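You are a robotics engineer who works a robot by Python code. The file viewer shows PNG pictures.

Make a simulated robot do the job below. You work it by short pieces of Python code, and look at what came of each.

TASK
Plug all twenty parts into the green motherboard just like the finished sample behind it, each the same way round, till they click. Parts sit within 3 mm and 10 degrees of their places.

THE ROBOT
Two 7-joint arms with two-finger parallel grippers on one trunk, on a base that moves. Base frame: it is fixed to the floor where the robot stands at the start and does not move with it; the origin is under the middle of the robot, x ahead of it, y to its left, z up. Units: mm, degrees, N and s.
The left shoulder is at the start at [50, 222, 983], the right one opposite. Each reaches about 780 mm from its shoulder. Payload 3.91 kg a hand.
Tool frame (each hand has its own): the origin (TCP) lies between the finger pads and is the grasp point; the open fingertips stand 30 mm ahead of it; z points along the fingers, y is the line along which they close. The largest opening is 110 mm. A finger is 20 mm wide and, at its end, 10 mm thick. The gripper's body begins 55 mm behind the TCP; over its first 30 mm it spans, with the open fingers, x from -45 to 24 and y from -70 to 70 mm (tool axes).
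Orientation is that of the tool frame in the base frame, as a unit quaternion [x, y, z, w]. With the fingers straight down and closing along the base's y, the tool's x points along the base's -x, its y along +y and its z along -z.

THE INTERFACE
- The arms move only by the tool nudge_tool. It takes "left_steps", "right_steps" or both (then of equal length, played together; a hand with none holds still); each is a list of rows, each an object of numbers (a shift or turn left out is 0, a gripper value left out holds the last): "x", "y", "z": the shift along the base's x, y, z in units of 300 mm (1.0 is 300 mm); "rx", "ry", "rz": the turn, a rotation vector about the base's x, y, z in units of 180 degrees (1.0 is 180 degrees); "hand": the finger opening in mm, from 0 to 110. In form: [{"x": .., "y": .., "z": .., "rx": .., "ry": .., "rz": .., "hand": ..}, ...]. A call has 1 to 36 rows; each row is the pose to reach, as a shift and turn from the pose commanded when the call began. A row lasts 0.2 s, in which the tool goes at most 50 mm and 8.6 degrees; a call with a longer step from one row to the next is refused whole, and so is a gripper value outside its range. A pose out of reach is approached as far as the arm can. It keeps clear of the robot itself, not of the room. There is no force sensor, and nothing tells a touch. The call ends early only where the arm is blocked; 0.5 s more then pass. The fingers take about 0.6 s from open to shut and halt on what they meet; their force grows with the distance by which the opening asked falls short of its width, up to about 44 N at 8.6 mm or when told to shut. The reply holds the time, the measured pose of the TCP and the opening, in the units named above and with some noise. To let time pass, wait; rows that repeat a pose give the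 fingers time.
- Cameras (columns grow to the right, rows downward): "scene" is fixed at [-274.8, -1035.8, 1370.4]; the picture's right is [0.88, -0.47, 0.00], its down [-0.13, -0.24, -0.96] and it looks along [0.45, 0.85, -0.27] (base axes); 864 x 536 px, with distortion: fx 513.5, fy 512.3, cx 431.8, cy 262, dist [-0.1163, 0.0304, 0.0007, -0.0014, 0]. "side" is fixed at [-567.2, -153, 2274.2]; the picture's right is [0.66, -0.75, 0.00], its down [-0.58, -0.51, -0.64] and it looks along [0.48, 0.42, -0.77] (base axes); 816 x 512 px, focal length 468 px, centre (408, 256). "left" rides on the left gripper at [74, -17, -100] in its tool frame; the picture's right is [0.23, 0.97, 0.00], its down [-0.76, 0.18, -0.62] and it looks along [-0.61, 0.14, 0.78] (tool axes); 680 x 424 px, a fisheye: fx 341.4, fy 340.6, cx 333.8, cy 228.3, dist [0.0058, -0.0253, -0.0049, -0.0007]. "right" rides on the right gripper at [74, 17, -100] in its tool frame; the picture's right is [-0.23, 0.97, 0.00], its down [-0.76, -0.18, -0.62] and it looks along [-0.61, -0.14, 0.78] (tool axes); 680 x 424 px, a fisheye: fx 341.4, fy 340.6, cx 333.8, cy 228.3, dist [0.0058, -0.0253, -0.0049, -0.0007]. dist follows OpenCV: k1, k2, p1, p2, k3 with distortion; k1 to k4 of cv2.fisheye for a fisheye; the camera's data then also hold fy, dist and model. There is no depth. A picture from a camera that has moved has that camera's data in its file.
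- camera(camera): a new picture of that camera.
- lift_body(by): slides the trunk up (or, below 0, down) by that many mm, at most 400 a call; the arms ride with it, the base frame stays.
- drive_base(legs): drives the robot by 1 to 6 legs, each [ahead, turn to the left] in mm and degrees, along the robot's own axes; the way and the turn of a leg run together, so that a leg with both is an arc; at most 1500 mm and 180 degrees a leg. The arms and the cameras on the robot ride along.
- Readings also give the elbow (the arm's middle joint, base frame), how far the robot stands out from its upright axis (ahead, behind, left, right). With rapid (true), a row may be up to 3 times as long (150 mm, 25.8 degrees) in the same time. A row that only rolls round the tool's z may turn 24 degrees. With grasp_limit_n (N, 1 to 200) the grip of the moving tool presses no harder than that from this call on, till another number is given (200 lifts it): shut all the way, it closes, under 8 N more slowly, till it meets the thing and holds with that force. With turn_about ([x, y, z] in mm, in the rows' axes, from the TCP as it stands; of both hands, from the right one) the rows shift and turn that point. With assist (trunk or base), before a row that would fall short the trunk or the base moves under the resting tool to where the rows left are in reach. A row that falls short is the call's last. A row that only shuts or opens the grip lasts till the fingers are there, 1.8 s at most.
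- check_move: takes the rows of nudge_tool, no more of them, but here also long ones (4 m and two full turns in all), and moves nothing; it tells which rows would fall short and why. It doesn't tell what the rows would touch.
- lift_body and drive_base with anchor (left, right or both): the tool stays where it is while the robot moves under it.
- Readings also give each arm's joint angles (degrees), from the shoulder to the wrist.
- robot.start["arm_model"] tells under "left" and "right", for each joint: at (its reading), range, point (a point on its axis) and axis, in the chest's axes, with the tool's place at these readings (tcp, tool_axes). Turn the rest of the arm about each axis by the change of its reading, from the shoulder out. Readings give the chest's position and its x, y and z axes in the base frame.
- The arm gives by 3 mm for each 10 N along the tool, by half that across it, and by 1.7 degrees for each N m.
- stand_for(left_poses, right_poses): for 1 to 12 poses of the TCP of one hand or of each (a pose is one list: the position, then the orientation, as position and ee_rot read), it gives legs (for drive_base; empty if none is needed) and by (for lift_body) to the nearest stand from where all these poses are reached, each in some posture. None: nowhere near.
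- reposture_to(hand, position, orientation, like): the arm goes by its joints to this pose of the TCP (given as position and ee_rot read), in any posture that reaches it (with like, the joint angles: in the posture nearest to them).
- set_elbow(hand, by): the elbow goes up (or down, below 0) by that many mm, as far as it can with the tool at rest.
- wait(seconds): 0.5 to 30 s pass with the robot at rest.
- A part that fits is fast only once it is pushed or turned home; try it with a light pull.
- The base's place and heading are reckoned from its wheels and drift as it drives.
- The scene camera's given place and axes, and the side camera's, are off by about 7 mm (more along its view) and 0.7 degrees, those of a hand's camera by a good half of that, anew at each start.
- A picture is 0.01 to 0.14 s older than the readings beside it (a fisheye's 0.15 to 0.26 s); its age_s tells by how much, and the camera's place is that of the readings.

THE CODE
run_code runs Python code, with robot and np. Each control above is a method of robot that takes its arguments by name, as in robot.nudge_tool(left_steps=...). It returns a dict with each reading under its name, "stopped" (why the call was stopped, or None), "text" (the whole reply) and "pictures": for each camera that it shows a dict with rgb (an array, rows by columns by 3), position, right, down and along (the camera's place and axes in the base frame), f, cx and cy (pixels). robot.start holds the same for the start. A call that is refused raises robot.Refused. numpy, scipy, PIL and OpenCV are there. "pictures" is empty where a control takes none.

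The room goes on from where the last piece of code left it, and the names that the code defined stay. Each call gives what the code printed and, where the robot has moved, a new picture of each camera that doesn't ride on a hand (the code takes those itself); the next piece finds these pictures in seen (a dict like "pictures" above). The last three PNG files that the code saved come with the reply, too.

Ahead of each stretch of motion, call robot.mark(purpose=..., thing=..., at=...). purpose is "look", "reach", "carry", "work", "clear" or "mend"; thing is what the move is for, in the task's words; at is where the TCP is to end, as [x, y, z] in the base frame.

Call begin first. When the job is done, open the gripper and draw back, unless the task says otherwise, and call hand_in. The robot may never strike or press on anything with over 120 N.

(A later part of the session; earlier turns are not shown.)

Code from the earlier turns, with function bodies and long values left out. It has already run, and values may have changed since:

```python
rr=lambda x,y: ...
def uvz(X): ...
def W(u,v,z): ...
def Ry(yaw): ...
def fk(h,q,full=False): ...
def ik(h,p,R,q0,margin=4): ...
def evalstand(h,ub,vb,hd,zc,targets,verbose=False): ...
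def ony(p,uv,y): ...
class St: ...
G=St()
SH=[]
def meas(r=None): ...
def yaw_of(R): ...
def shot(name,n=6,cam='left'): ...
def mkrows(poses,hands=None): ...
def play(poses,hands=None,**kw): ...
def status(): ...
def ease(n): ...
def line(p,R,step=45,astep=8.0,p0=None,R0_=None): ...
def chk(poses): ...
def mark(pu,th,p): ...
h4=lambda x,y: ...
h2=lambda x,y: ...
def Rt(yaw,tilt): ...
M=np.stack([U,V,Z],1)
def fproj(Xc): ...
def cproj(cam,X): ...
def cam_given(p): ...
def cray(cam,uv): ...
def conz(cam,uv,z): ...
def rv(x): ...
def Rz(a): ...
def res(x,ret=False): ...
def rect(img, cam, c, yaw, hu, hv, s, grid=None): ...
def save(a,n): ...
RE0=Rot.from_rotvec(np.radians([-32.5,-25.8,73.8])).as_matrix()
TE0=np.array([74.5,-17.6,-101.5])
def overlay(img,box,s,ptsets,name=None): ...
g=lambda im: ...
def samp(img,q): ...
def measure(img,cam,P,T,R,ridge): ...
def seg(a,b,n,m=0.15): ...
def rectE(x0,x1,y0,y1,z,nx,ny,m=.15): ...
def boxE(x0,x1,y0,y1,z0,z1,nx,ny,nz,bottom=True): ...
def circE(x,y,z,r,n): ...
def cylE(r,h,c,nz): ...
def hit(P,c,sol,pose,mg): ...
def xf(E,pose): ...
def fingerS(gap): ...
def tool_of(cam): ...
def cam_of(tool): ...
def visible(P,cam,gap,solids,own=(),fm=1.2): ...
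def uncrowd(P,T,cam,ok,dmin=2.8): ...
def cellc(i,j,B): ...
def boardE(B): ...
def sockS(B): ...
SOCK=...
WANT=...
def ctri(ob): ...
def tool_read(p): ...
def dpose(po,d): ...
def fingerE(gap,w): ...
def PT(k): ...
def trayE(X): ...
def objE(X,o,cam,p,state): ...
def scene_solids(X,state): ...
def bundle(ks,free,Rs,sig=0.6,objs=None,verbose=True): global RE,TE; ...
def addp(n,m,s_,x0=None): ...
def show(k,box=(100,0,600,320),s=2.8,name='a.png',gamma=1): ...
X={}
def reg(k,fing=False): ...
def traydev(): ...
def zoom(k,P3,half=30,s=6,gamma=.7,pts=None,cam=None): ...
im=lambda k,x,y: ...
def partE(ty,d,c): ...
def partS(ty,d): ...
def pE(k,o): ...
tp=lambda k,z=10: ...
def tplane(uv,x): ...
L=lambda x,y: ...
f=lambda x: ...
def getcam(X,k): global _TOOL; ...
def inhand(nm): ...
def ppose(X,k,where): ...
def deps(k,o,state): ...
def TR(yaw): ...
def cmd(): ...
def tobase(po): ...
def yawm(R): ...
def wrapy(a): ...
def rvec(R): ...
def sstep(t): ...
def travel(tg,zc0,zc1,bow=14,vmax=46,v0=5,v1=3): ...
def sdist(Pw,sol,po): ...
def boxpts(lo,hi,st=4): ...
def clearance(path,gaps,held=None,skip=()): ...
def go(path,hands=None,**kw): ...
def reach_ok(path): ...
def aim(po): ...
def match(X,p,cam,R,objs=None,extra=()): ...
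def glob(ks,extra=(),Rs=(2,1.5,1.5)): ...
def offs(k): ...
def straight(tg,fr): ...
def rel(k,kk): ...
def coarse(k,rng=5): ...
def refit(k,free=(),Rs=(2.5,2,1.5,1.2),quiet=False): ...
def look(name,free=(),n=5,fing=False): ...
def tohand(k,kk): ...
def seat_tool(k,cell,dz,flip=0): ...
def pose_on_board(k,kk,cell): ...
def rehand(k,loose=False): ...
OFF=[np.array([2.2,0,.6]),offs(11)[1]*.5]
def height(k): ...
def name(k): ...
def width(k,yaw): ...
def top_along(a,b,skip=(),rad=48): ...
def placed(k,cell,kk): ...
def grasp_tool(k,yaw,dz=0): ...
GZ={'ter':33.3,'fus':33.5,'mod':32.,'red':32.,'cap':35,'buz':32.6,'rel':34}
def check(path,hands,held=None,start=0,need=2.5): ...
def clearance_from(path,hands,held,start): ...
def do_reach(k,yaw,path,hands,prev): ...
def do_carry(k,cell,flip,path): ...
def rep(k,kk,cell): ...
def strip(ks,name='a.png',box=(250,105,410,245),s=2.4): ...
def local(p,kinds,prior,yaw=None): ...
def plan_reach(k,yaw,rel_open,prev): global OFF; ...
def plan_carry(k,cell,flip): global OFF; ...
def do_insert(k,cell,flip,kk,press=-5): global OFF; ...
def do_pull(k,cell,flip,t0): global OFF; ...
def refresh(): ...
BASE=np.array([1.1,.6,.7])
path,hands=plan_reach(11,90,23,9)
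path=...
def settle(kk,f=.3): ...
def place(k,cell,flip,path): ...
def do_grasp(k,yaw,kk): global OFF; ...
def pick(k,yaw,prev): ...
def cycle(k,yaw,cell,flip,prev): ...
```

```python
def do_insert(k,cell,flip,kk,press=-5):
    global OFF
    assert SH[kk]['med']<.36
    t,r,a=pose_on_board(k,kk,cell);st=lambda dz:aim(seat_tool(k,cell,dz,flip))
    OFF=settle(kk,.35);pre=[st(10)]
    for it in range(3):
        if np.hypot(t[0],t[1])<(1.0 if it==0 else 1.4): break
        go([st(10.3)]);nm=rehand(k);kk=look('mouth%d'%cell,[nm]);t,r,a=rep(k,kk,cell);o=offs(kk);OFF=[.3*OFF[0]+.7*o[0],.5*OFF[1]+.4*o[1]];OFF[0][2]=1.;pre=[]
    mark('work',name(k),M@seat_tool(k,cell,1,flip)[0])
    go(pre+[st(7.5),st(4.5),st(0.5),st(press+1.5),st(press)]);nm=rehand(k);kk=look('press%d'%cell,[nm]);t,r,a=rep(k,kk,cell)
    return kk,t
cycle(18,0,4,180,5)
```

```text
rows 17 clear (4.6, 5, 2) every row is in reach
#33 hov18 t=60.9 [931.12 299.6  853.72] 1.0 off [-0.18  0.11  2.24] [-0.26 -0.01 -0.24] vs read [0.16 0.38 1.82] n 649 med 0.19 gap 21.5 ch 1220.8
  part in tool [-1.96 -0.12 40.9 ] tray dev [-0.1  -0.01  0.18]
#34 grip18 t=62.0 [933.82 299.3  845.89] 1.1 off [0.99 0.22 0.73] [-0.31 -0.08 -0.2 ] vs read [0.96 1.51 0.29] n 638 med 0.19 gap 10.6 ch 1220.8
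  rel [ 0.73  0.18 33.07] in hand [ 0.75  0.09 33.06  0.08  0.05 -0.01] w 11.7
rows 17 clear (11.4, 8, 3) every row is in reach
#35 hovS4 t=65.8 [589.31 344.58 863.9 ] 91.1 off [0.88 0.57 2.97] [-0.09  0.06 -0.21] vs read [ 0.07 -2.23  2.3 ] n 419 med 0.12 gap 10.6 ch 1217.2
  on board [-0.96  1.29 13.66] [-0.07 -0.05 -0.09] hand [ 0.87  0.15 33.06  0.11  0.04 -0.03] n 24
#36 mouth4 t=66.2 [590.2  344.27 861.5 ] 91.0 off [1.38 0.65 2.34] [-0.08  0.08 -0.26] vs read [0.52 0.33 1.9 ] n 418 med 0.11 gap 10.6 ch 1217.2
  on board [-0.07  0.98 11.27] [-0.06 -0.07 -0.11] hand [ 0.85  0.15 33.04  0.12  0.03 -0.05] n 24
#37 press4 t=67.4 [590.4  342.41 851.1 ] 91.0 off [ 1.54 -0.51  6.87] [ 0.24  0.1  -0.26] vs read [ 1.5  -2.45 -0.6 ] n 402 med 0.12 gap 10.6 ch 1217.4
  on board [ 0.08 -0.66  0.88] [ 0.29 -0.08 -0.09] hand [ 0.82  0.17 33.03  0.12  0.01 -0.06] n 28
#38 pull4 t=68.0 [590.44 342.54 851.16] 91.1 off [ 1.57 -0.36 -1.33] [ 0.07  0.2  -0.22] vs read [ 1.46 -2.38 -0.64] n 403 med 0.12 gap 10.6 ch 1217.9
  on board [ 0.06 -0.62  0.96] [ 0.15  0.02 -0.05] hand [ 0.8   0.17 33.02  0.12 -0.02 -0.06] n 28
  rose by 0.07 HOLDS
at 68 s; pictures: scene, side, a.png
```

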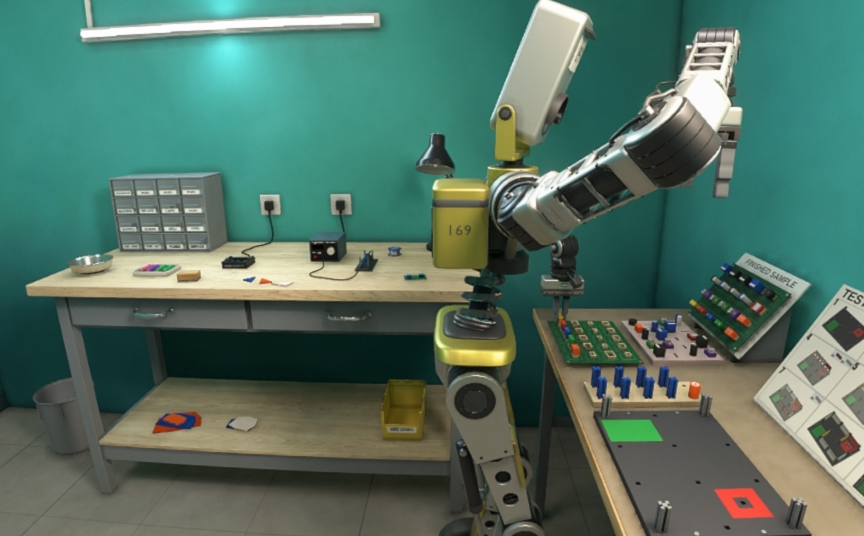

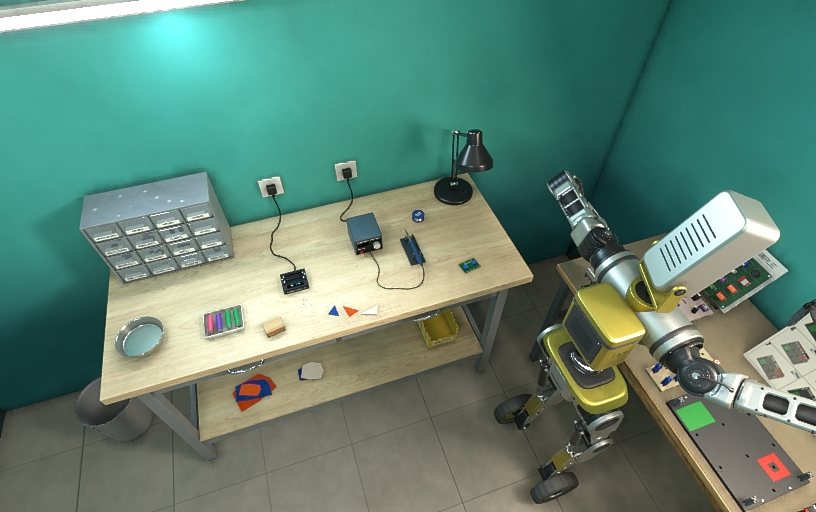

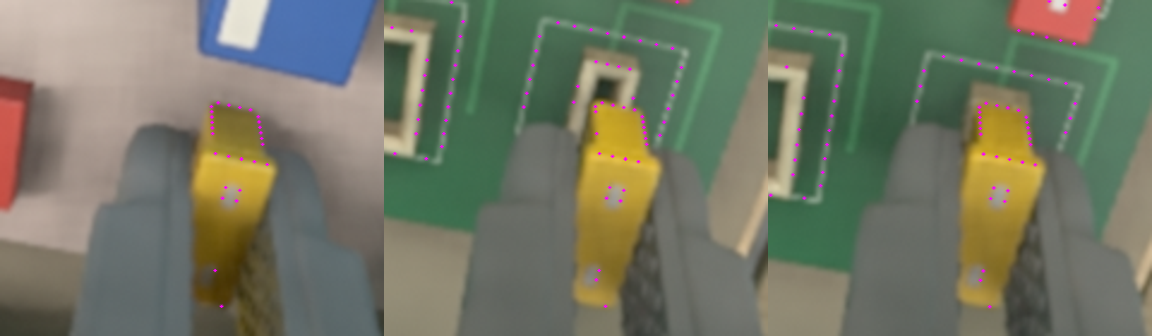

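```python
cycle(3,180,5,0,18)
```

```text
rows 17 clear (4.4, 18, 2) every row is in reach
#39 hov3 t=72.1 [803.35 297.49 853.97] -178.8 off [3.68 0.85 2.86] [ 0.07  0.45 -0.1 ] vs read [2.4  0.33 2.37] n 817 med 0.24 gap 36.1 ch 1220.6
  part in tool [-1.9   0.84 41.16] tray dev [-0.06  0.05  0.1 ]
#40 grip3 t=73.4 [801.09 297.18 845.69] -178.8 off [2.94 1.16 0.92] [ 0.15  0.17 -0.08] vs read [ 2.37 -0.98 -0.31] n 747 med 0.25 gap 24.8 ch 1220.5
  rel [-0.18  0.32 32.87] in hand [-0.18  0.18 32.85  0.06  0.03 -0.03] w 25.6
rows 27 clear (19.4, 2, 2) left hand would fall short: row 27 (row 27: joint 6, 7 at its end (1 is at the shoulder); short by 1.0 mm and 67.0 degrees; another posture of the arm reaches the last pose; with assist the robot looks for a place from which the rows are in reach)
Traceback (most recent call last):
  File "code48", line 2, in <module>
    cycle(3,180,5,0,18)
    ~~~~~^^^^^^^^^^^^^^
  File "code46", line 17, in cycle
    path=plan_carry(k,cell,flip);assert check(path,[G.r['left_finger_gap']+1]*40,k,start=3)
                                        ~~~~~^^^^^^^^^^^^^^^^^^^^^^^^^^^^^^^^^^^^^^^^^^^^^^
AssertionError
at 73 s; pictures: scene, side
```

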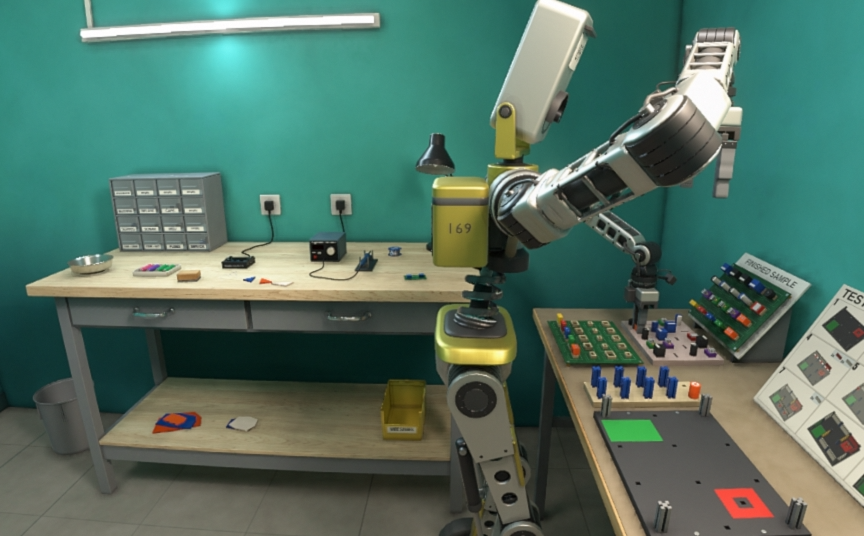

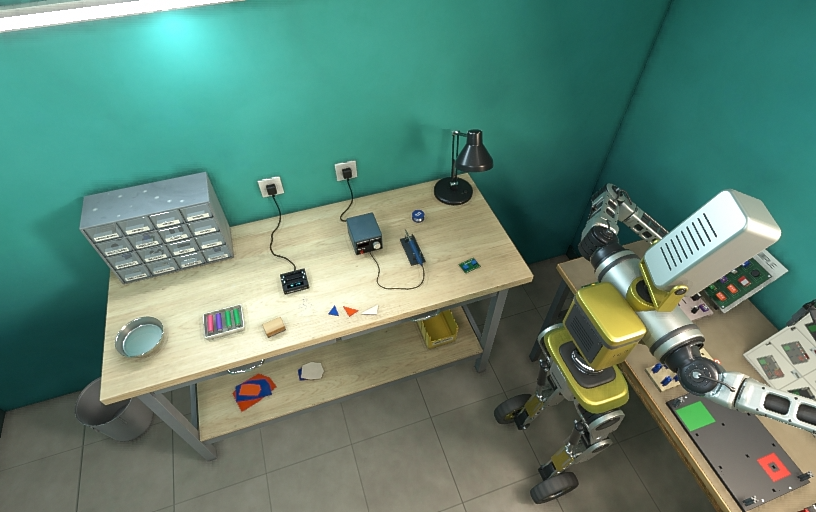

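```python
def mkrows(poses,hands=None):
    rows=[];last=np.zeros(3)
    for i,(p,R) in enumerate(poses):
        d=(p-G.p)/300;r_=(R*G.R.inv()).as_rotvec()/np.pi;n=np.linalg.norm(r_)
        if n>.5 and np.linalg.norm(r_*(1-2/n)-last)<np.linalg.norm(r_-last): r_=r_*(1-2/n)
        last=r_
        row=dict(x=float(d[0]),y=float(d[1]),z=float(d[2]),rx=float(r_[0]),ry=float(r_[1]),rz=float(r_[2]))
        if hands is not None and hands[i] is not None: row['hand']=float(hands[i])
        rows.append(row)
    return rows
path=plan_carry(3,5,0);print(mkrows([tobase(p) for p in path])[-3:])
assert check(path,[26]*40,3,start=3)
place(3,5,0,path)
```

```text
[{'x': -0.6909893459403316, 'y': -0.15006696915110826, 'z': 0.09066884825888376, 'rx': 0.0021342943127802922, 'ry': -0.001070394141787048, 'rz': -0.958283068788367}, {'x': -0.7209967191427029, 'y': -0.15658387939744198, 'z': 0.07560633955443828, 'rx': 0.0020423389887251333, 'ry': -0.0011382928452353756, 'rz': -0.9998983692337085}, {'x': -0.7210713309475572, 'y': -0.1566000833627899, 'z': 0.054921730792190905, 'rx': 0.0020420788193941677, 'ry': -0.0011384743405599897, 'rz': -1.000001843541659}]
rows 27 clear (19.4, 2, 2) every row is in reach
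#41 hovS5 t=79.2 [637.85 144.56 862.96] 1.0 off [0.92 0.23 1.71] [ 0.03 -0.19 -0.21] vs read [0.6  0.35 0.06] n 851 med 0.19 gap 24.8 ch 1221.0
  on board [-0.04  1.36 12.96] [ 0.01 -0.09 -0.06] hand [-0.19  0.14 32.82  0.06  0.1  -0.09] n 62
#42 mouth5 t=79.7 [638.59 144.48 861.73] 1.2 off [1.67 1.11 2.43] [ 0.07 -0.33  0.02] vs read [0.55 0.61 0.43] n 849 med 0.18 gap 24.8 ch 1221.0
  on board [ 0.71  1.24 11.75] [-0.02 -0.05  0.19] hand [-0.18  0.12 32.79  0.06  0.17 -0.13] n 62
#43 mouth5 t=80.2 [637.82 143.19 860.45] 1.3 off [1.27 0.67 1.17] [ 0.08 -0.41  0.16] vs read [ 0.4   0.63 -0.75] n 835 med 0.19 gap 24.8 ch 1221.0
  on board [-0.15 -0.03 10.49] [-0.03  0.02  0.26] hand [-0.12  0.13 32.77  0.07  0.25 -0.17] n 62
#44 press5 t=81.6 [638.28 143.23 850.35] 0.8 off [1.5  0.66 6.4 ] [ 0.13 -0.18 -0.21] vs read [-1.1  -0.74 -0.55] n 807 med 0.18 gap 24.8 ch 1221.9
  on board [0.17 0.02 0.44] [ 0.    0.36 -0.19] hand [-0.16  0.12 32.73  0.08  0.28 -0.23] n 61
#45 pull5 t=82.1 [638.29 143.23 850.41] 0.8 off [ 1.55  0.66 -1.34] [ 0.13 -0.12 -0.15] vs read [-1.08 -0.73 -0.49] n 808 med 0.18 gap 24.8 ch 1221.2
  on board [0.16 0.03 0.52] [-0.    0.45 -0.16] hand [-0.16  0.12 32.71  0.09  0.31 -0.25] n 61
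  rose by 0.06 HOLDS
at 82 s; pictures: scene, side, a.png
```

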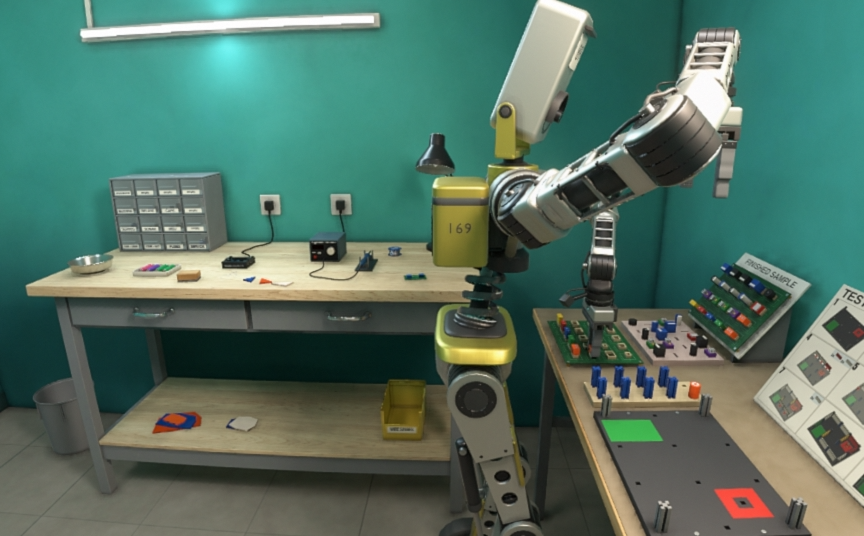

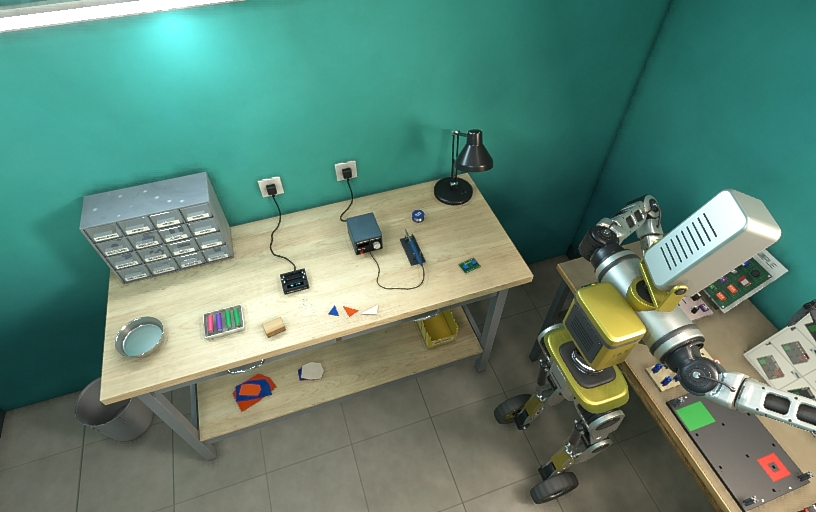

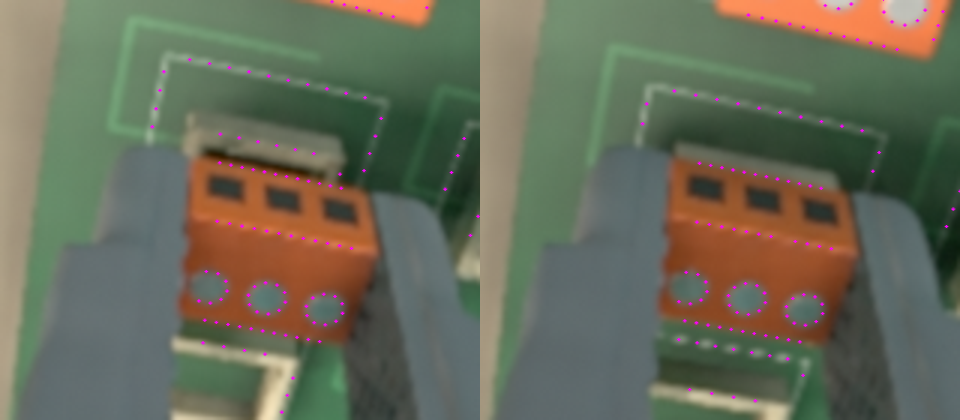

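```python
def local(p,kinds,prior,yaw=0):
    D=[s_ for s_ in SH if 'off' in s_ and s_['name'].startswith(('hov','grip','mouth','at'))]
    Pp=np.array([uvz(s_['cp'])[:2] for s_ in D]);Y=np.radians([yaw_of(s_['cR']) for s_ in D]);O=np.array([s_['off'][0] for s_ in D]);hv=np.array([s_['name'].startswith('hov') for s_ in D])
    def K(P1,Y1,P2,Y2):
        d2=((P1[:,None]-P2[None])**2).sum(2);return 1+.8*np.exp(-.5*d2/130**2)+.7*np.exp(1j*(Y1[:,None]-Y2[None]))
    d2=((Pp[:,None]-Pp[None])**2).sum(2);same=(d2<100)*(np.abs(np.cos(Y[:,None]-Y[None])-1)<.01)
    o=O[:,0]+1j*O[:,1]-(2+0j);w=np.linalg.solve(K(Pp,Y,Pp,Y)+.4*same+.6*np.eye(len(D)),o)
    e=(K(np.array([p[:2]]),np.radians([yaw]),Pp,Y)@w)[0]+2
    return np.array([e.real,e.imag,O[hv if 'hov' in kinds else ~hv,2].mean()])
print([local(np.array([u,v]),('hov',),0,y) for u,v,y in((636,190,0),(636,190,180),(935,150,0),(800,200,180))])
def do_insert(k,cell,flip,kk,press=-5):
    global OFF
    assert SH[kk]['med']<.36
    t,r,a=pose_on_board(k,kk,cell);st=lambda dz:aim(seat_tool(k,cell,dz,flip))
    OFF=settle(kk,.25);pre=[st(10)]
    for it in range(3):
        if np.hypot(t[0],t[1])<(1.25 if it==0 else 1.55): break
        go([st(9.8)]);nm=rehand(k);kk=look('mouth%d'%cell,[nm]);t,r,a=rep(k,kk,cell);o=offs(kk);OFF=[.3*OFF[0]+.7*o[0],.5*OFF[1]+.4*o[1]];OFF[0][2]=1.;pre=[]
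    mark('work',name(k),M@seat_tool(k,cell,1,flip)[0])
    go(pre+[st(7.5),st(4.5),st(0.5),st(press+1.5),st(press)]);nm=rehand(k);kk=look('press%d'%cell,[nm]);t,r,a=rep(k,kk,cell)
    return kk,t
GZ['mod']=32.3;GZ['red']=32.3
kg=pick(15,0,3);strip([kg-1,kg],s=3.5)
path=plan_carry(15,6,0);check(path,[29]*40,15,start=3)
```

```text
[array([ 1.07, -0.03,  2.22]), array([ 2.65, -0.3 ,  2.22]), array([1.34, 0.27, 2.22]), array([3.06, 0.39, 2.22])]
rows 14 clear (4.8, 3, 1) every row is in reach
#46 hov15 t=85.7 [936.59 150.17 850.98] 0.8 off [1.73 1.13 1.08] [-0.01  0.13 -0.43] vs read [-0.7   0.09 -0.12] n 655 med 0.21 gap 38.9 ch 1221.6
  part in tool [ 0.26 -0.86 38.16] tray dev [-0.01 -0.08  0.04]
#47 grip15 t=86.9 [937.26 148.46 844.62] 1.3 off [2.65 0.09 0.32] [ 0.09  0.22 -0.1 ] vs read [ 0.7   0.69 -1.28] n 611 med 0.22 gap 26.8 ch 1221.6
  rel [ 0.48  0.7  31.8 ] in hand [ 0.41  0.06 31.79  0.05 -0.12 -0.15] w 27.8
rows 28 clear (12.8, 3, 24) every row is in reach
at 87 s; pictures: scene, side, a.png
```

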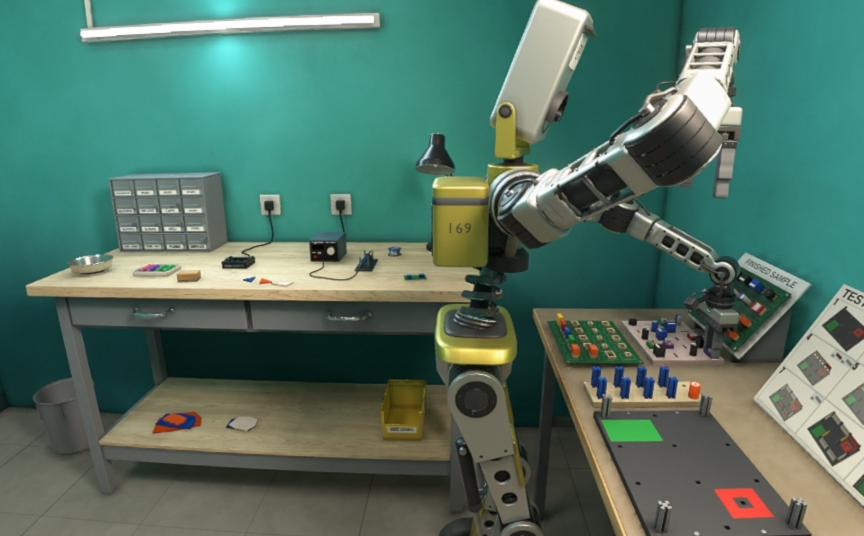

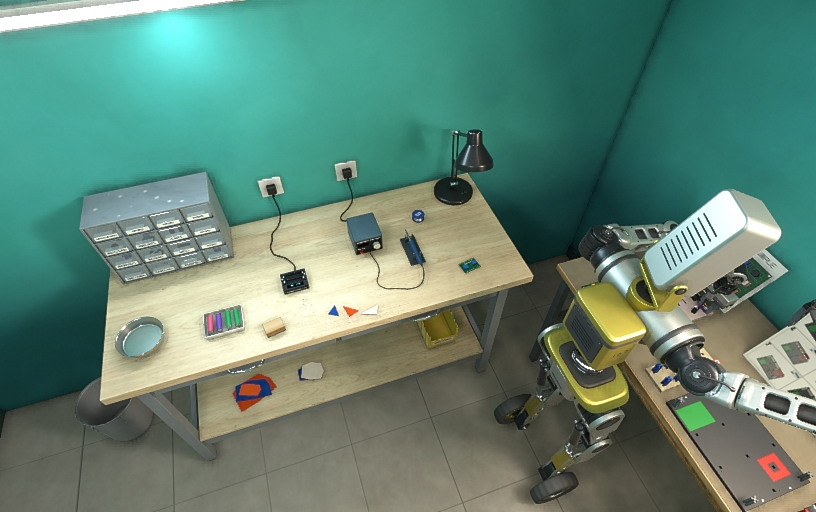

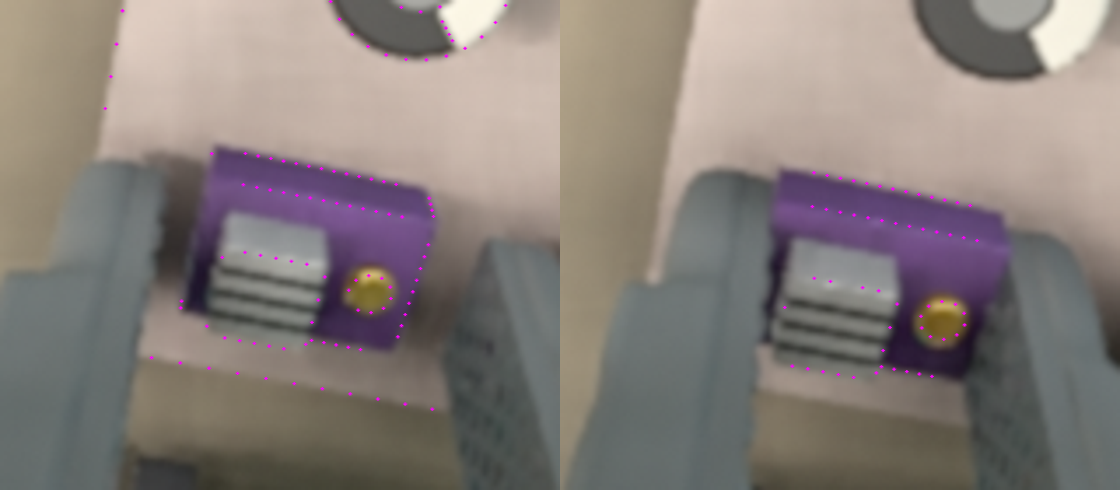

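```python
place(15,6,0,path)
```

```text
#48 hovS6 t=93.0 [637.59 194.99 859.92] -179.1 off [3.44 1.18 0.08] [ 0.04 -0.14 -0.21] vs read [2.26 0.02 0.22] n 915 med 0.16 gap 26.8 ch 1219.2
  on board [ 0.77  1.61 11.03] [ 0.12 -0.01 -0.12] hand [ 0.26  0.05 31.71  0.04 -0.14 -0.14] n 55
#49 mouth6 t=93.4 [637.68 194.45 859.09] -179.1 off [4.03 1.94 0.91] [ 0.09 -0.23 -0.26] vs read [2.72 0.41 0.39] n 910 med 0.16 gap 26.8 ch 1219.2
  on board [ 0.91  1.05 10.23] [ 0.09  0.01 -0.16] hand [ 0.32  0.05 31.67  0.03 -0.15 -0.12] n 55
#50 press6 t=94.7 [636.81 193.41 849.5 ] -179.1 off [3.74 1.62 6.64] [ 0.23  0.05 -0.3 ] vs read [ 2.51 -0.94 -0.1 ] n 833 med 0.17 gap 26.8 ch 1218.3
  on board [-0.15  0.09  0.67] [ 0.22  0.31 -0.17] hand [ 0.33  0.06 31.65  0.03 -0.13 -0.09] n 57
#51 pull6 t=95.3 [636.82 193.46 849.52] -179.1 off [ 3.76  1.67 -1.38] [ 0.18  0.07 -0.35] vs read [ 2.52 -0.89 -0.08] n 836 med 0.17 gap 26.8 ch 1220.4
  on board [-0.12  0.12  0.7 ] [ 0.17  0.3  -0.21] hand [ 0.36  0.05 31.63  0.04 -0.1  -0.06] n 57
  rose by 0.02 HOLDS
at 95 s; pictures: scene, side, a.png
```

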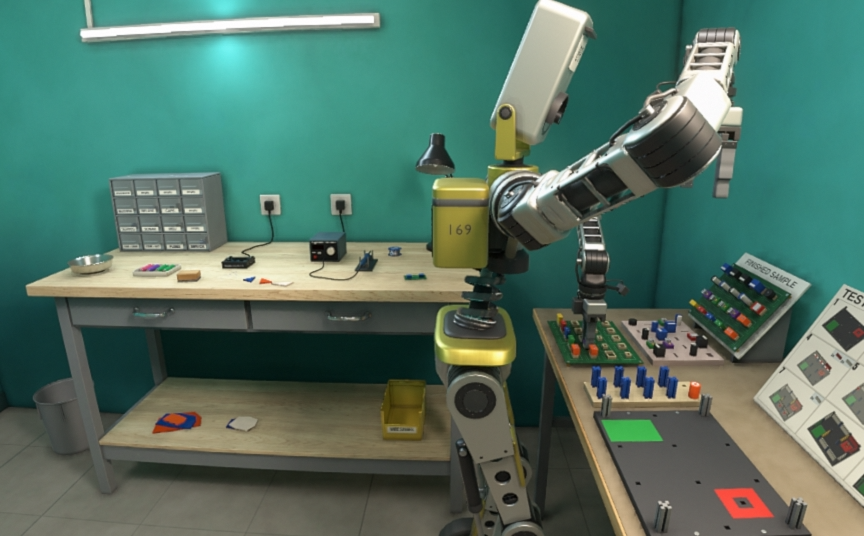

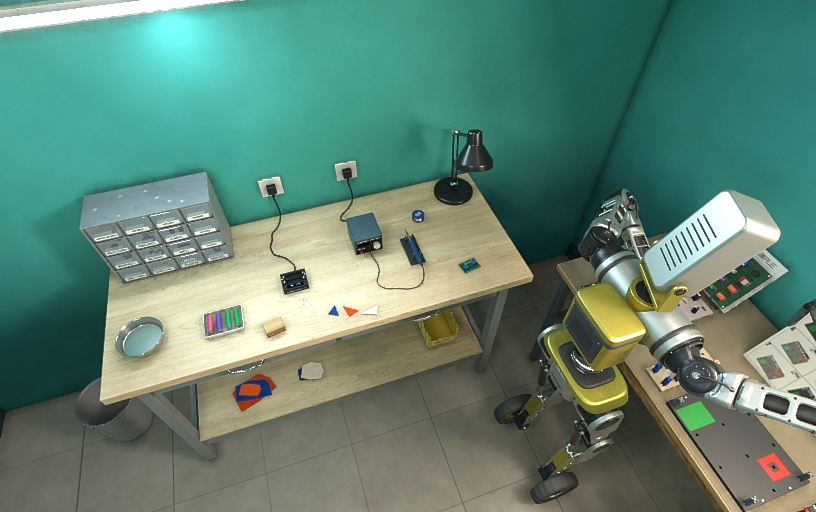

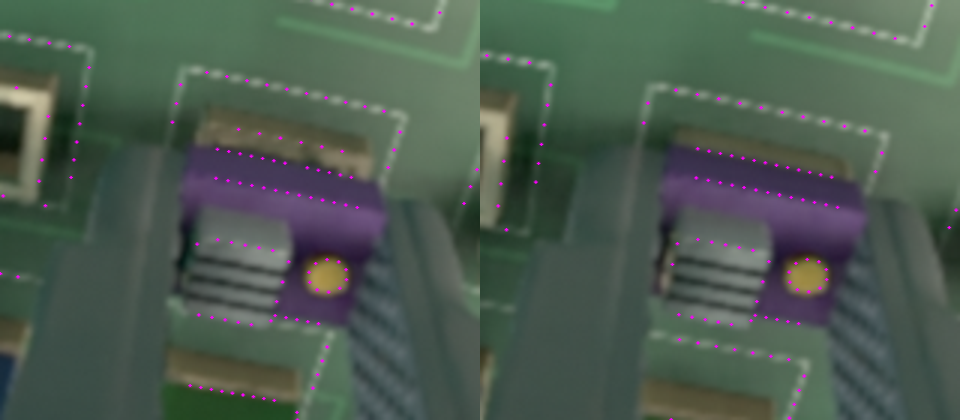

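```python
cycle(1,180,7,0,15)
```

```text
rows 11 clear (4.4, 15, 0) every row is in reach
#52 hov1 t=98.2 [802.46 194.91 852.83] -179.1 off [ 2.53 -1.05  2.7 ] [ 0.11  0.46 -0.35] vs read [ 3.78 -0.21  0.33] n 769 med 0.20 gap 38.7 ch 1220.4
  part in tool [ 1.2  -1.63 40.  ] tray dev [ 0.04 -0.   -0.06]
#53 grip1 t=99.3 [802.89 196.69 845.1 ] -178.5 off [ 2.3  -0.62  1.28] [0.29 0.18 0.1 ] vs read [ 3.16  0.01 -0.7 ] n 723 med 0.22 gap 27.1 ch 1220.4
  rel [ 0.64  0.07 32.29] in hand [ 0.74 -0.05 32.32  0.07  0.03 -0.31] w 27.8
rows 12 clear (13.1, 15, 8) every row is in reach
#54 hovS7 t=102.0 [634.46 243.47 863.12] -179.1 off [1.9  0.3  2.66] [ 0.12  0.06 -0.05] vs read [ 3.1  -0.44  2.82] n 1022 med 0.17 gap 27.1 ch 1219.9
  on board [-0.92  0.25 13.64] [0.25 0.06 0.11] hand [ 0.83 -0.01 32.3   0.08  0.   -0.37] n 54
#55 press7 t=103.4 [635.29 243.39 850.08] -179.1 off [2.04 0.32 6.88] [ 0.25 -0.1   0.1 ] vs read [ 2.75 -0.3  -1.32] n 956 med 0.17 gap 27.1 ch 1216.3
  on board [-0.05  0.17  0.62] [ 0.29 -0.14  0.27] hand [ 0.75 -0.02 32.28  0.11 -0.   -0.51] n 56
#56 pull7 t=104.1 [635.56 243.11 851.37] -179.5 off [ 2.24  0.06 -0.11] [ 0.4   0.09 -0.21] vs read [ 2.68 -0.21 -0.63] n 955 med 0.19 gap 27.1 ch 1216.6
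  on board [ 0.03 -0.02  1.93] [ 0.49  0.06 -0.02] hand [ 0.66 -0.03 32.26  0.15 -0.01 -0.68] n 57
  rose by 1.29 LOOSE?
at 104 s; pictures: scene, side, a.png
```

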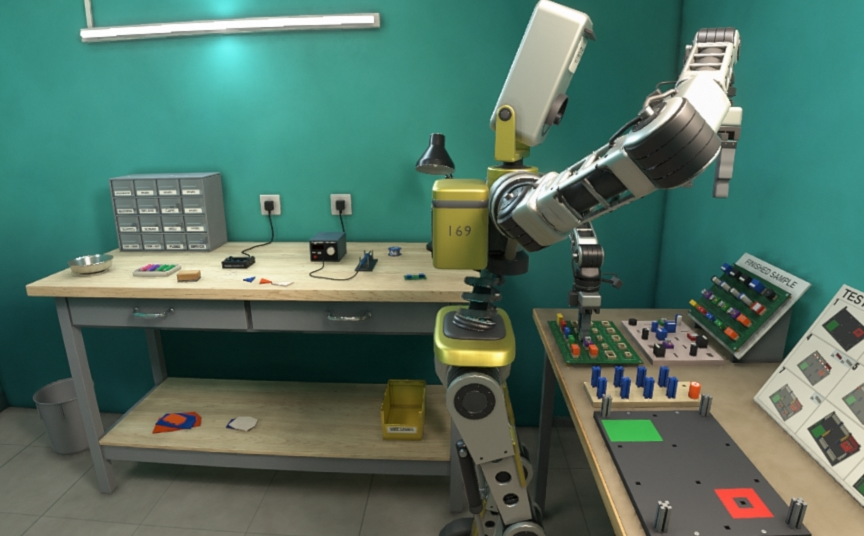

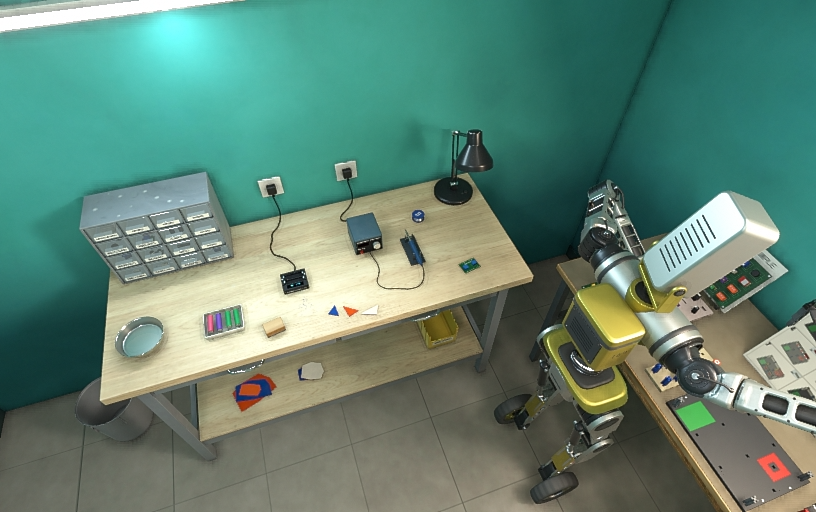

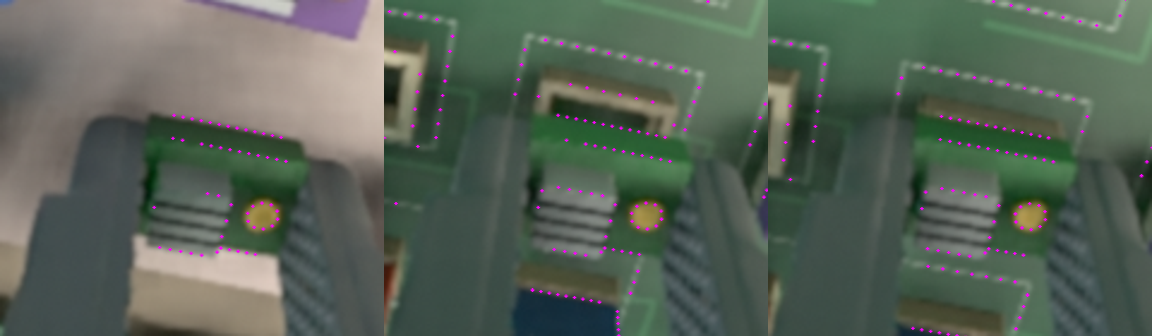

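```python
def do_pull(k,cell,flip,t0):
    global OFF
    OFF[0][2]=.9
    go([aim(seat_tool(k,cell,t0[2]+3.2,flip))]);nm=rehand(k);kk=look('pull%d'%cell,[nm]);t,r,a=rep(k,kk,cell)
    dz=SH[kk]['_tool'][0][2]-SH[kk-1]['_tool'][0][2];ok=t[2]<1.8 and dz<.45
    print('  rose by %.2f'%dz,'HOLDS' if ok else 'LOOSE?');return kk,ok
def again(k,cell,flip,press=-7.5):
    mark('mend',name(k),M@seat_tool(k,cell,15,flip)[0])
    go([aim(seat_tool(k,cell,dz,flip)) for dz in (7,13,16)]);nm=rehand(k);k0=look('up%d'%cell,[nm]);rep(k,k0,cell)
    kk,t=do_insert(k,cell,flip,k0,press);ok=False
    if t[2]<1.8: kk,ok=do_pull(k,cell,flip,t)
    if ok: placed(k,cell,kk)
    strip([k0,kk],s=3);return ok
again(1,7,0)
```

```text
#57 up7 t=104.9 [636.62 243.19 863.7 ] -179.6 off [ 3.21  0.15 -0.84] [ 0.24 -0.12 -0.08] vs read [ 2.74 -1.18 -1.6 ] n 1021 med 0.16 gap 27.1 ch 1216.8
  on board [ 1.37 -0.07 14.23] [ 0.32 -0.16 -0.08] hand [ 0.84 -0.01 32.28  0.15 -0.   -0.65] n 55
#58 mouth7 t=105.3 [635.7  243.68 862.62] -179.5 off [3.44 0.51 3.59] [ 0.36 -0.18 -0.12] vs read [ 1.46 -0.09  2.22] n 1018 med 0.16 gap 27.1 ch 1216.8
  on board [ 0.47  0.5  13.16] [ 0.35 -0.13 -0.09] hand [ 0.87 -0.05 32.28  0.14  0.02 -0.63] n 56
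#59 press7 t=106.6 [635.23 243.35 850.09] -179.5 off [3.26 0.48 9.13] [ 0.47 -0.32 -0.08] vs read [ 2.3   0.13 -0.71] n 953 med 0.17 gap 27.0 ch 1216.5
  on board [-0.05  0.23  0.66] [ 0.41 -0.24  0.06] hand [ 0.77 -0.07 32.24  0.16  0.03 -0.7 ] n 57
#60 pull7 t=107.1 [635.09 243.27 851.88] -179.5 off [ 3.02  0.42 -0.52] [ 0.23 -0.22 -0.03] vs read [ 3.03 -0.83 -0.72] n 967 med 0.17 gap 27.0 ch 1219.7
  on board [-0.16 -0.02  2.49] [ 0.18 -0.15  0.03] hand [ 0.85 -0.05 32.2   0.17  0.04 -0.69] n 56
  rose by 1.79 LOOSE?
at 107 s; pictures: scene, side, a.png
```

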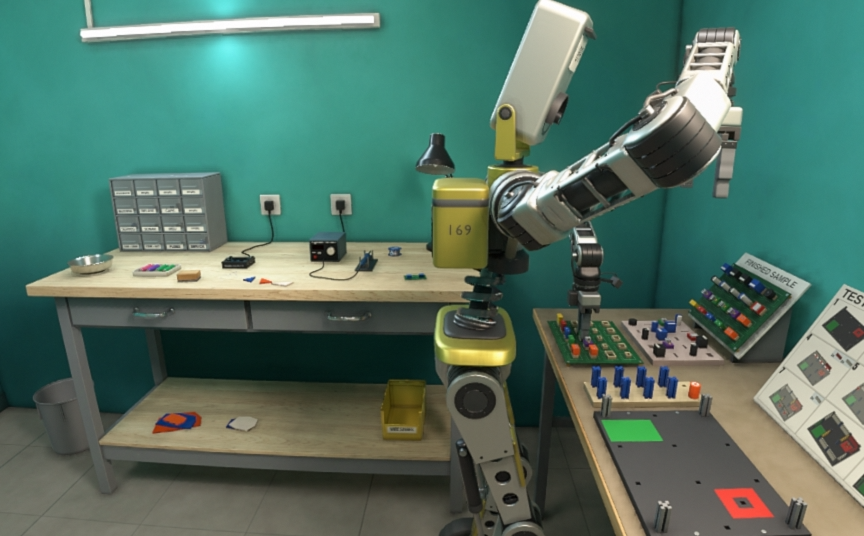

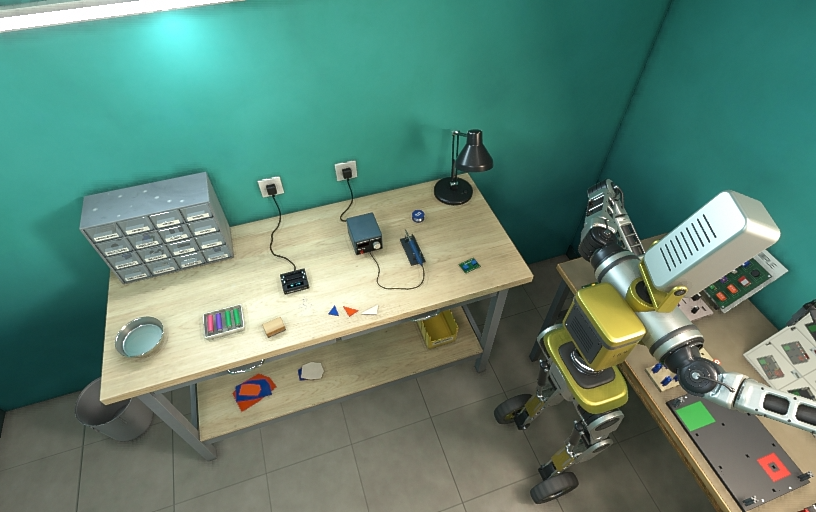

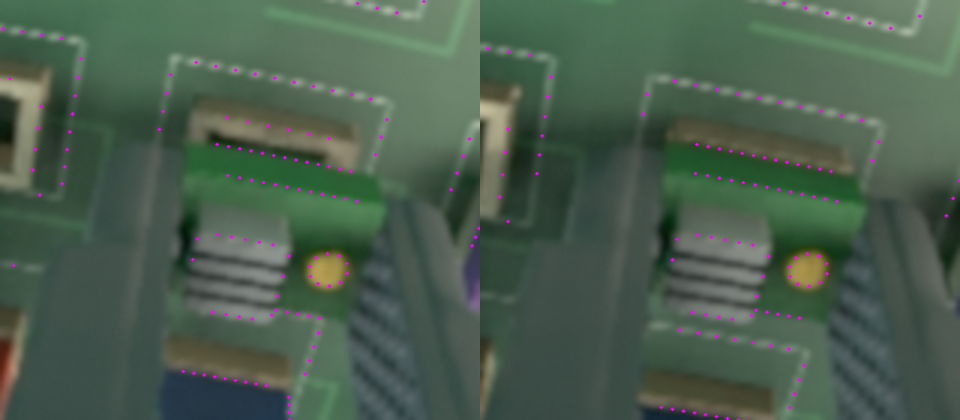

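```python
def again(k,cell,flip,press=-11):
    global OFF
    mark('mend',name(k),M@seat_tool(k,cell,1,flip)[0])
    st=lambda dz:aim(seat_tool(k,cell,dz,flip))
    go([st(dz) for dz in (8,17,24,24,18,11.5)]);nm=rehand(k);kk=look('up%d'%cell,[nm]);t,r,a=rep(k,kk,cell)
    assert np.hypot(t[0],t[1])<2
    o=offs(kk);OFF=[.3*OFF[0]+.7*o[0],.5*OFF[1]+.4*o[1]];OFF[0][2]=1.
    mark('work',name(k),M@seat_tool(k,cell,1,flip)[0])
    go([st(dz) for dz in (8,4,0,-5,press+2,press,press)]);nm=rehand(k);kk=look('press%d'%cell,[nm]);t,r,a=rep(k,kk,cell);ok=False
    if t[2]<1.8: kk,ok=do_pull(k,cell,flip,t)
    if ok: placed(k,cell,kk)
    strip([kk-1,kk],s=3);return ok
again(1,7,0)
```

```text
#61 up7 t=108.7 [634.33 243.77 862.53] -179.5 off [2.34 0.89 2.55] [-0.02  0.09 -0.05] vs read [ 2.8  -0.83 -0.47] n 1026 med 0.16 gap 27.0 ch 1220.0
  on board [-1.09  0.34 13.18] [-0.07  0.18 -0.02] hand [ 0.86 -0.03 32.17  0.17  0.03 -0.65] n 55
#62 press7 t=110.2 [635.23 243.32 850.02] -179.5 off [ 2.56  0.77 12.67] [ 0.37 -0.28 -0.09] vs read [ 2.26 -0.04 -0.18] n 955 med 0.17 gap 27.0 ch 1218.9
  on board [-0.01  0.2   0.72] [ 0.43 -0.29  0.02] hand [ 0.77 -0.08 32.12  0.17  0.01 -0.71] n 57
#63 pull7 t=110.9 [635.7  243.37 851.79] -179.6 off [ 2.94  0.87 -0.53] [ 0.14  0.11 -0.15] vs read [ 3.45 -0.61 -3.41] n 950 med 0.17 gap 27.0 ch 1218.9
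  on board [0.08 0.16 2.52] [ 0.22  0.14 -0.03] hand [ 0.62 -0.11 32.09  0.18 -0.02 -0.77] n 56
  rose by 1.77 LOOSE?
at 111 s; pictures: scene, side, a.png
```

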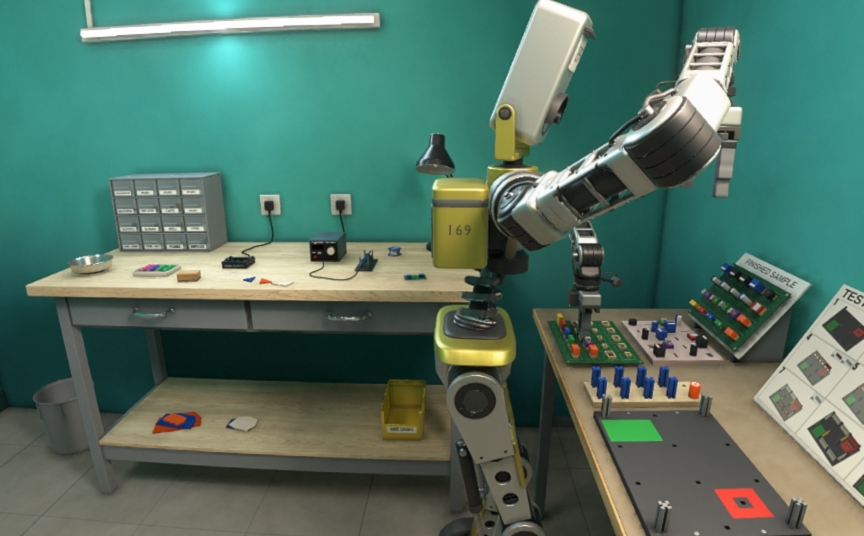

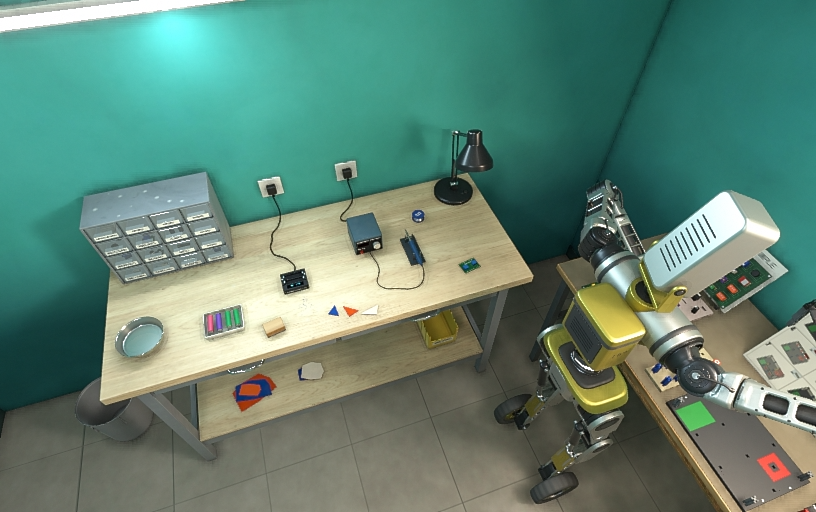

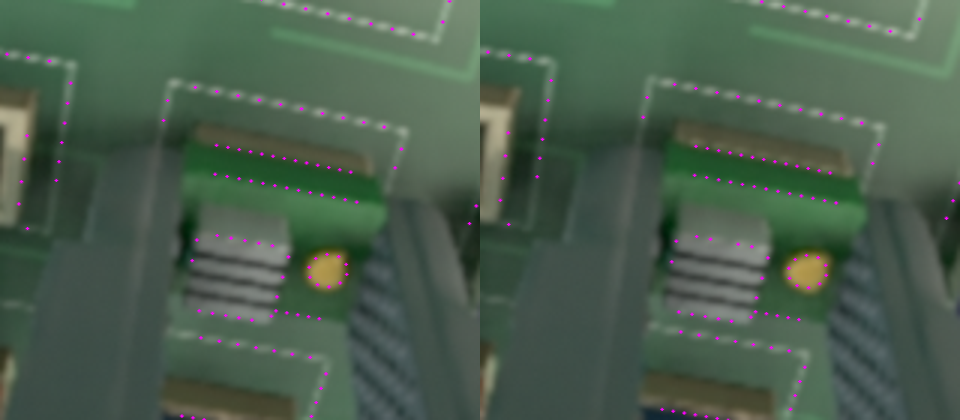

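```python
r=robot.wait(seconds=0.6);G.r=r;print(r['text'])
nm=rehand(1);kk=look('wait7',[nm]);rep(1,kk,7)
for k in range(9,len(SH)):
    s_=SH[k]
    if 'off' in s_ and not s_['name'].startswith(('sample',)): print(k,s_['name'],'age',s_['age_s'],'vis',round(s_['off'][0][2],2),'read',round((s_['mp']-s_['cp'])[2],2),'cam',round((cam_given(s_)[0]-(cam_given(s_)[1]@RE0.T)@TE0-uvz(s_['cp']))[2],2),'ch',s_['chest'][2])
```

```text
clock: 111.5
left_position: [667.6, -116.6, 855.5]
left_ee_rot: [0.965, -0.263, -0.002, 0.001]
left_finger_gap: 27.0
left_joint angles: [77.5, 53.3, -120.0, 131.7, -124.3, 67.0, 87.4]
left_elbow: [774.7, 120.3, 1165.4]
right_position: [498.6, -523.5, 1295.8]
right_ee_rot: [0.26, 0.965, 0.0, 0.0]
right_finger_gap: 110.1
right_joint angles: [136.9, 56.1, -92.7, 107.1, -51.9, 115.3, -120.7]
right_elbow: [269.0, -632.5, 1352.2]
trunk travel left (down, up): [-461.0, 22.0]
robot x, y, heading: [346.1, -153.7, -30.1]
stands out: [366.0, 293.0, 518.0, 521.0]
chest position: [346.8, -150.0, 1219.2]
chest axes: [[0.8644, -0.5028, 0.0001], [0.5028, 0.8644, -0.0002], [0.0, 0.0002, 1.0]]
#64 wait7 t=111.5 [635.84 243.22 853.91] -179.6 off [3.09 0.71 1.58] [ 0.16  0.13 -0.13] vs read [ 3.55 -0.68 -1.59] n 967 med 0.18 gap 27.0 ch 1219.2
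  on board [0.36 0.02 4.64] [0.25 0.18 0.03] hand [ 0.77 -0.13 32.08  0.19 -0.04 -0.81] n 52
9 hovS0 age 0.156 vis 1.45 read -0.53 cam -1.0 ch 1215.8
10 mouth0 age 0.175 vis 0.42 read -0.07 cam -0.16 ch 1215.8
11 in0 age 0.16 vis 2.1 read 1.55 cam 1.34 ch 1215.9
12 press0 age 0.179 vis 6.41 read 5.57 cam 7.4 ch 1216.2
13 pull0 age 0.181 vis -1.71 read -0.68 cam -0.07 ch 1215.6
15 hov9 age 0.174 vis 1.31 read 3.04 cam 1.69 ch 1215.4
16 grip9 age 0.177 vis 0.59 read 0.92 cam 1.71 ch 1215.4
17 hovS1 age 0.154 vis 1.73 read 1.68 cam 1.27 ch 1220.1
18 mouth1 age 0.156 vis 1.65 read 0.92 cam 1.1 ch 1220.1
19 press1 age 0.176 vis 6.68 read 6.06 cam 7.63 ch 1221.6
20 pull1 age 0.178 vis -1.12 read -1.67 cam -0.97 ch 1219.5
21 hov11 age 0.171 vis 3.08 read 0.74 cam 1.82 ch 1219.3
22 grip11 age 0.174 vis 0.52 read 2.2 cam 1.59 ch 1219.3
23 hovS2 age 0.166 vis 2.51 read 0.47 cam 0.46 ch 1217.3
24 press2 age 0.153 vis 7.19 read 8.16 cam 7.17 ch 1218.1
25 pull2 age 0.155 vis -1.18 read -0.02 cam -1.42 ch 1218.6
26 hov5 age 0.165 vis 2.51 read 2.31 cam 2.19 ch 1220.9
27 grip5 age 0.168 vis 1.49 read 1.92 cam 1.27 ch 1220.9
28 hovS3 age 0.177 vis 2.53 read 2.15 cam 1.06 ch 1219.8
29 mouth3 age 0.162 vis 1.28 read 1.82 cam 0.86 ch 1219.8
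30 mouth3 age 0.164 vis 2.05 read 1.46 cam 2.31 ch 1219.8
31 press3 age 0.184 vis 6.75 read 6.79 cam 5.8 ch 1218.9
32 pull3 age 0.153 vis -1.26 read -1.26 cam -0.73 ch 1216.5
33 hov18 age 0.181 vis 2.24 read 0.42 cam -0.09 ch 1220.8
34 grip18 age 0.167 vis 0.73 read 0.44 cam 1.75 ch 1220.8
35 hovS4 age 0.161 vis 2.97 read 0.66 cam 2.15 ch 1217.2
36 mouth4 age 0.179 vis 2.34 read 0.43 cam 1.51 ch 1217.2
37 press4 age 0.182 vis 6.87 read 7.47 cam 5.59 ch 1217.4
38 pull4 age 0.184 vis -1.33 read -0.69 cam -1.66 ch 1217.9
39 hov3 age 0.162 vis 2.86 read 0.49 cam 0.85 ch 1220.6
40 grip3 age 0.166 vis 0.92 read 1.23 cam 0.61 ch 1220.5
41 hovS5 age 0.182 vis 1.71 read 1.65 cam 2.23 ch 1221.0
42 mouth5 age 0.183 vis 2.43 read 2.0 cam 2.11 ch 1221.0
43 mouth5 age 0.151 vis 1.17 read 1.93 cam 1.17 ch 1221.0
44 press5 age 0.172 vis 6.4 read 6.94 cam 6.91 ch 1221.9
45 pull5 age 0.157 vis -1.34 read -0.85 cam -0.97 ch 1221.2
46 hov15 age 0.167 vis 1.08 read 1.2 cam 1.29 ch 1221.6
47 grip15 age 0.17 vis 0.32 read 1.6 cam 1.19 ch 1221.6
48 hovS6 age 0.17 vis 0.08 read -0.14 cam -0.46 ch 1219.2
49 mouth6 age 0.155 vis 0.91 read 0.52 cam 0.48 ch 1219.2
50 press6 age 0.158 vis 6.64 read 6.74 cam 6.72 ch 1218.3
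51 pull6 age 0.176 vis -1.38 read -1.3 cam -1.27 ch 1220.4
52 hov1 age 0.151 vis 2.7 read 2.37 cam 1.71 ch 1220.4
53 grip1 age 0.171 vis 1.28 read 1.98 cam 1.56 ch 1220.4
54 hovS7 age 0.178 vis 2.66 read -0.16 cam -0.42 ch 1219.9
55 press7 age 0.182 vis 6.88 read 8.2 cam 6.23 ch 1216.3
56 pull7 age 0.167 vis -0.11 read 0.52 cam 1.23 ch 1216.6
57 up7 age 0.17 vis -0.84 read 0.76 cam 0.82 ch 1216.8
58 mouth7 age 0.154 vis 3.59 read 1.37 cam 1.08 ch 1216.8
59 press7 age 0.174 vis 9.13 read 9.84 cam 9.92 ch 1216.5
60 pull7 age 0.159 vis -0.52 read 0.21 cam 0.51 ch 1219.7
61 up7 age 0.164 vis 2.55 read 3.01 cam 2.38 ch 1220.0
62 press7 age 0.168 vis 12.67 read 12.85 cam 13.31 ch 1218.9
63 pull7 age 0.153 vis -0.53 read 2.88 cam 1.59 ch 1218.9
64 wait7 age 0.155 vis 1.58 read 3.18 cam 1.84 ch 1219.2
at 111 s; pictures: scene, side
```

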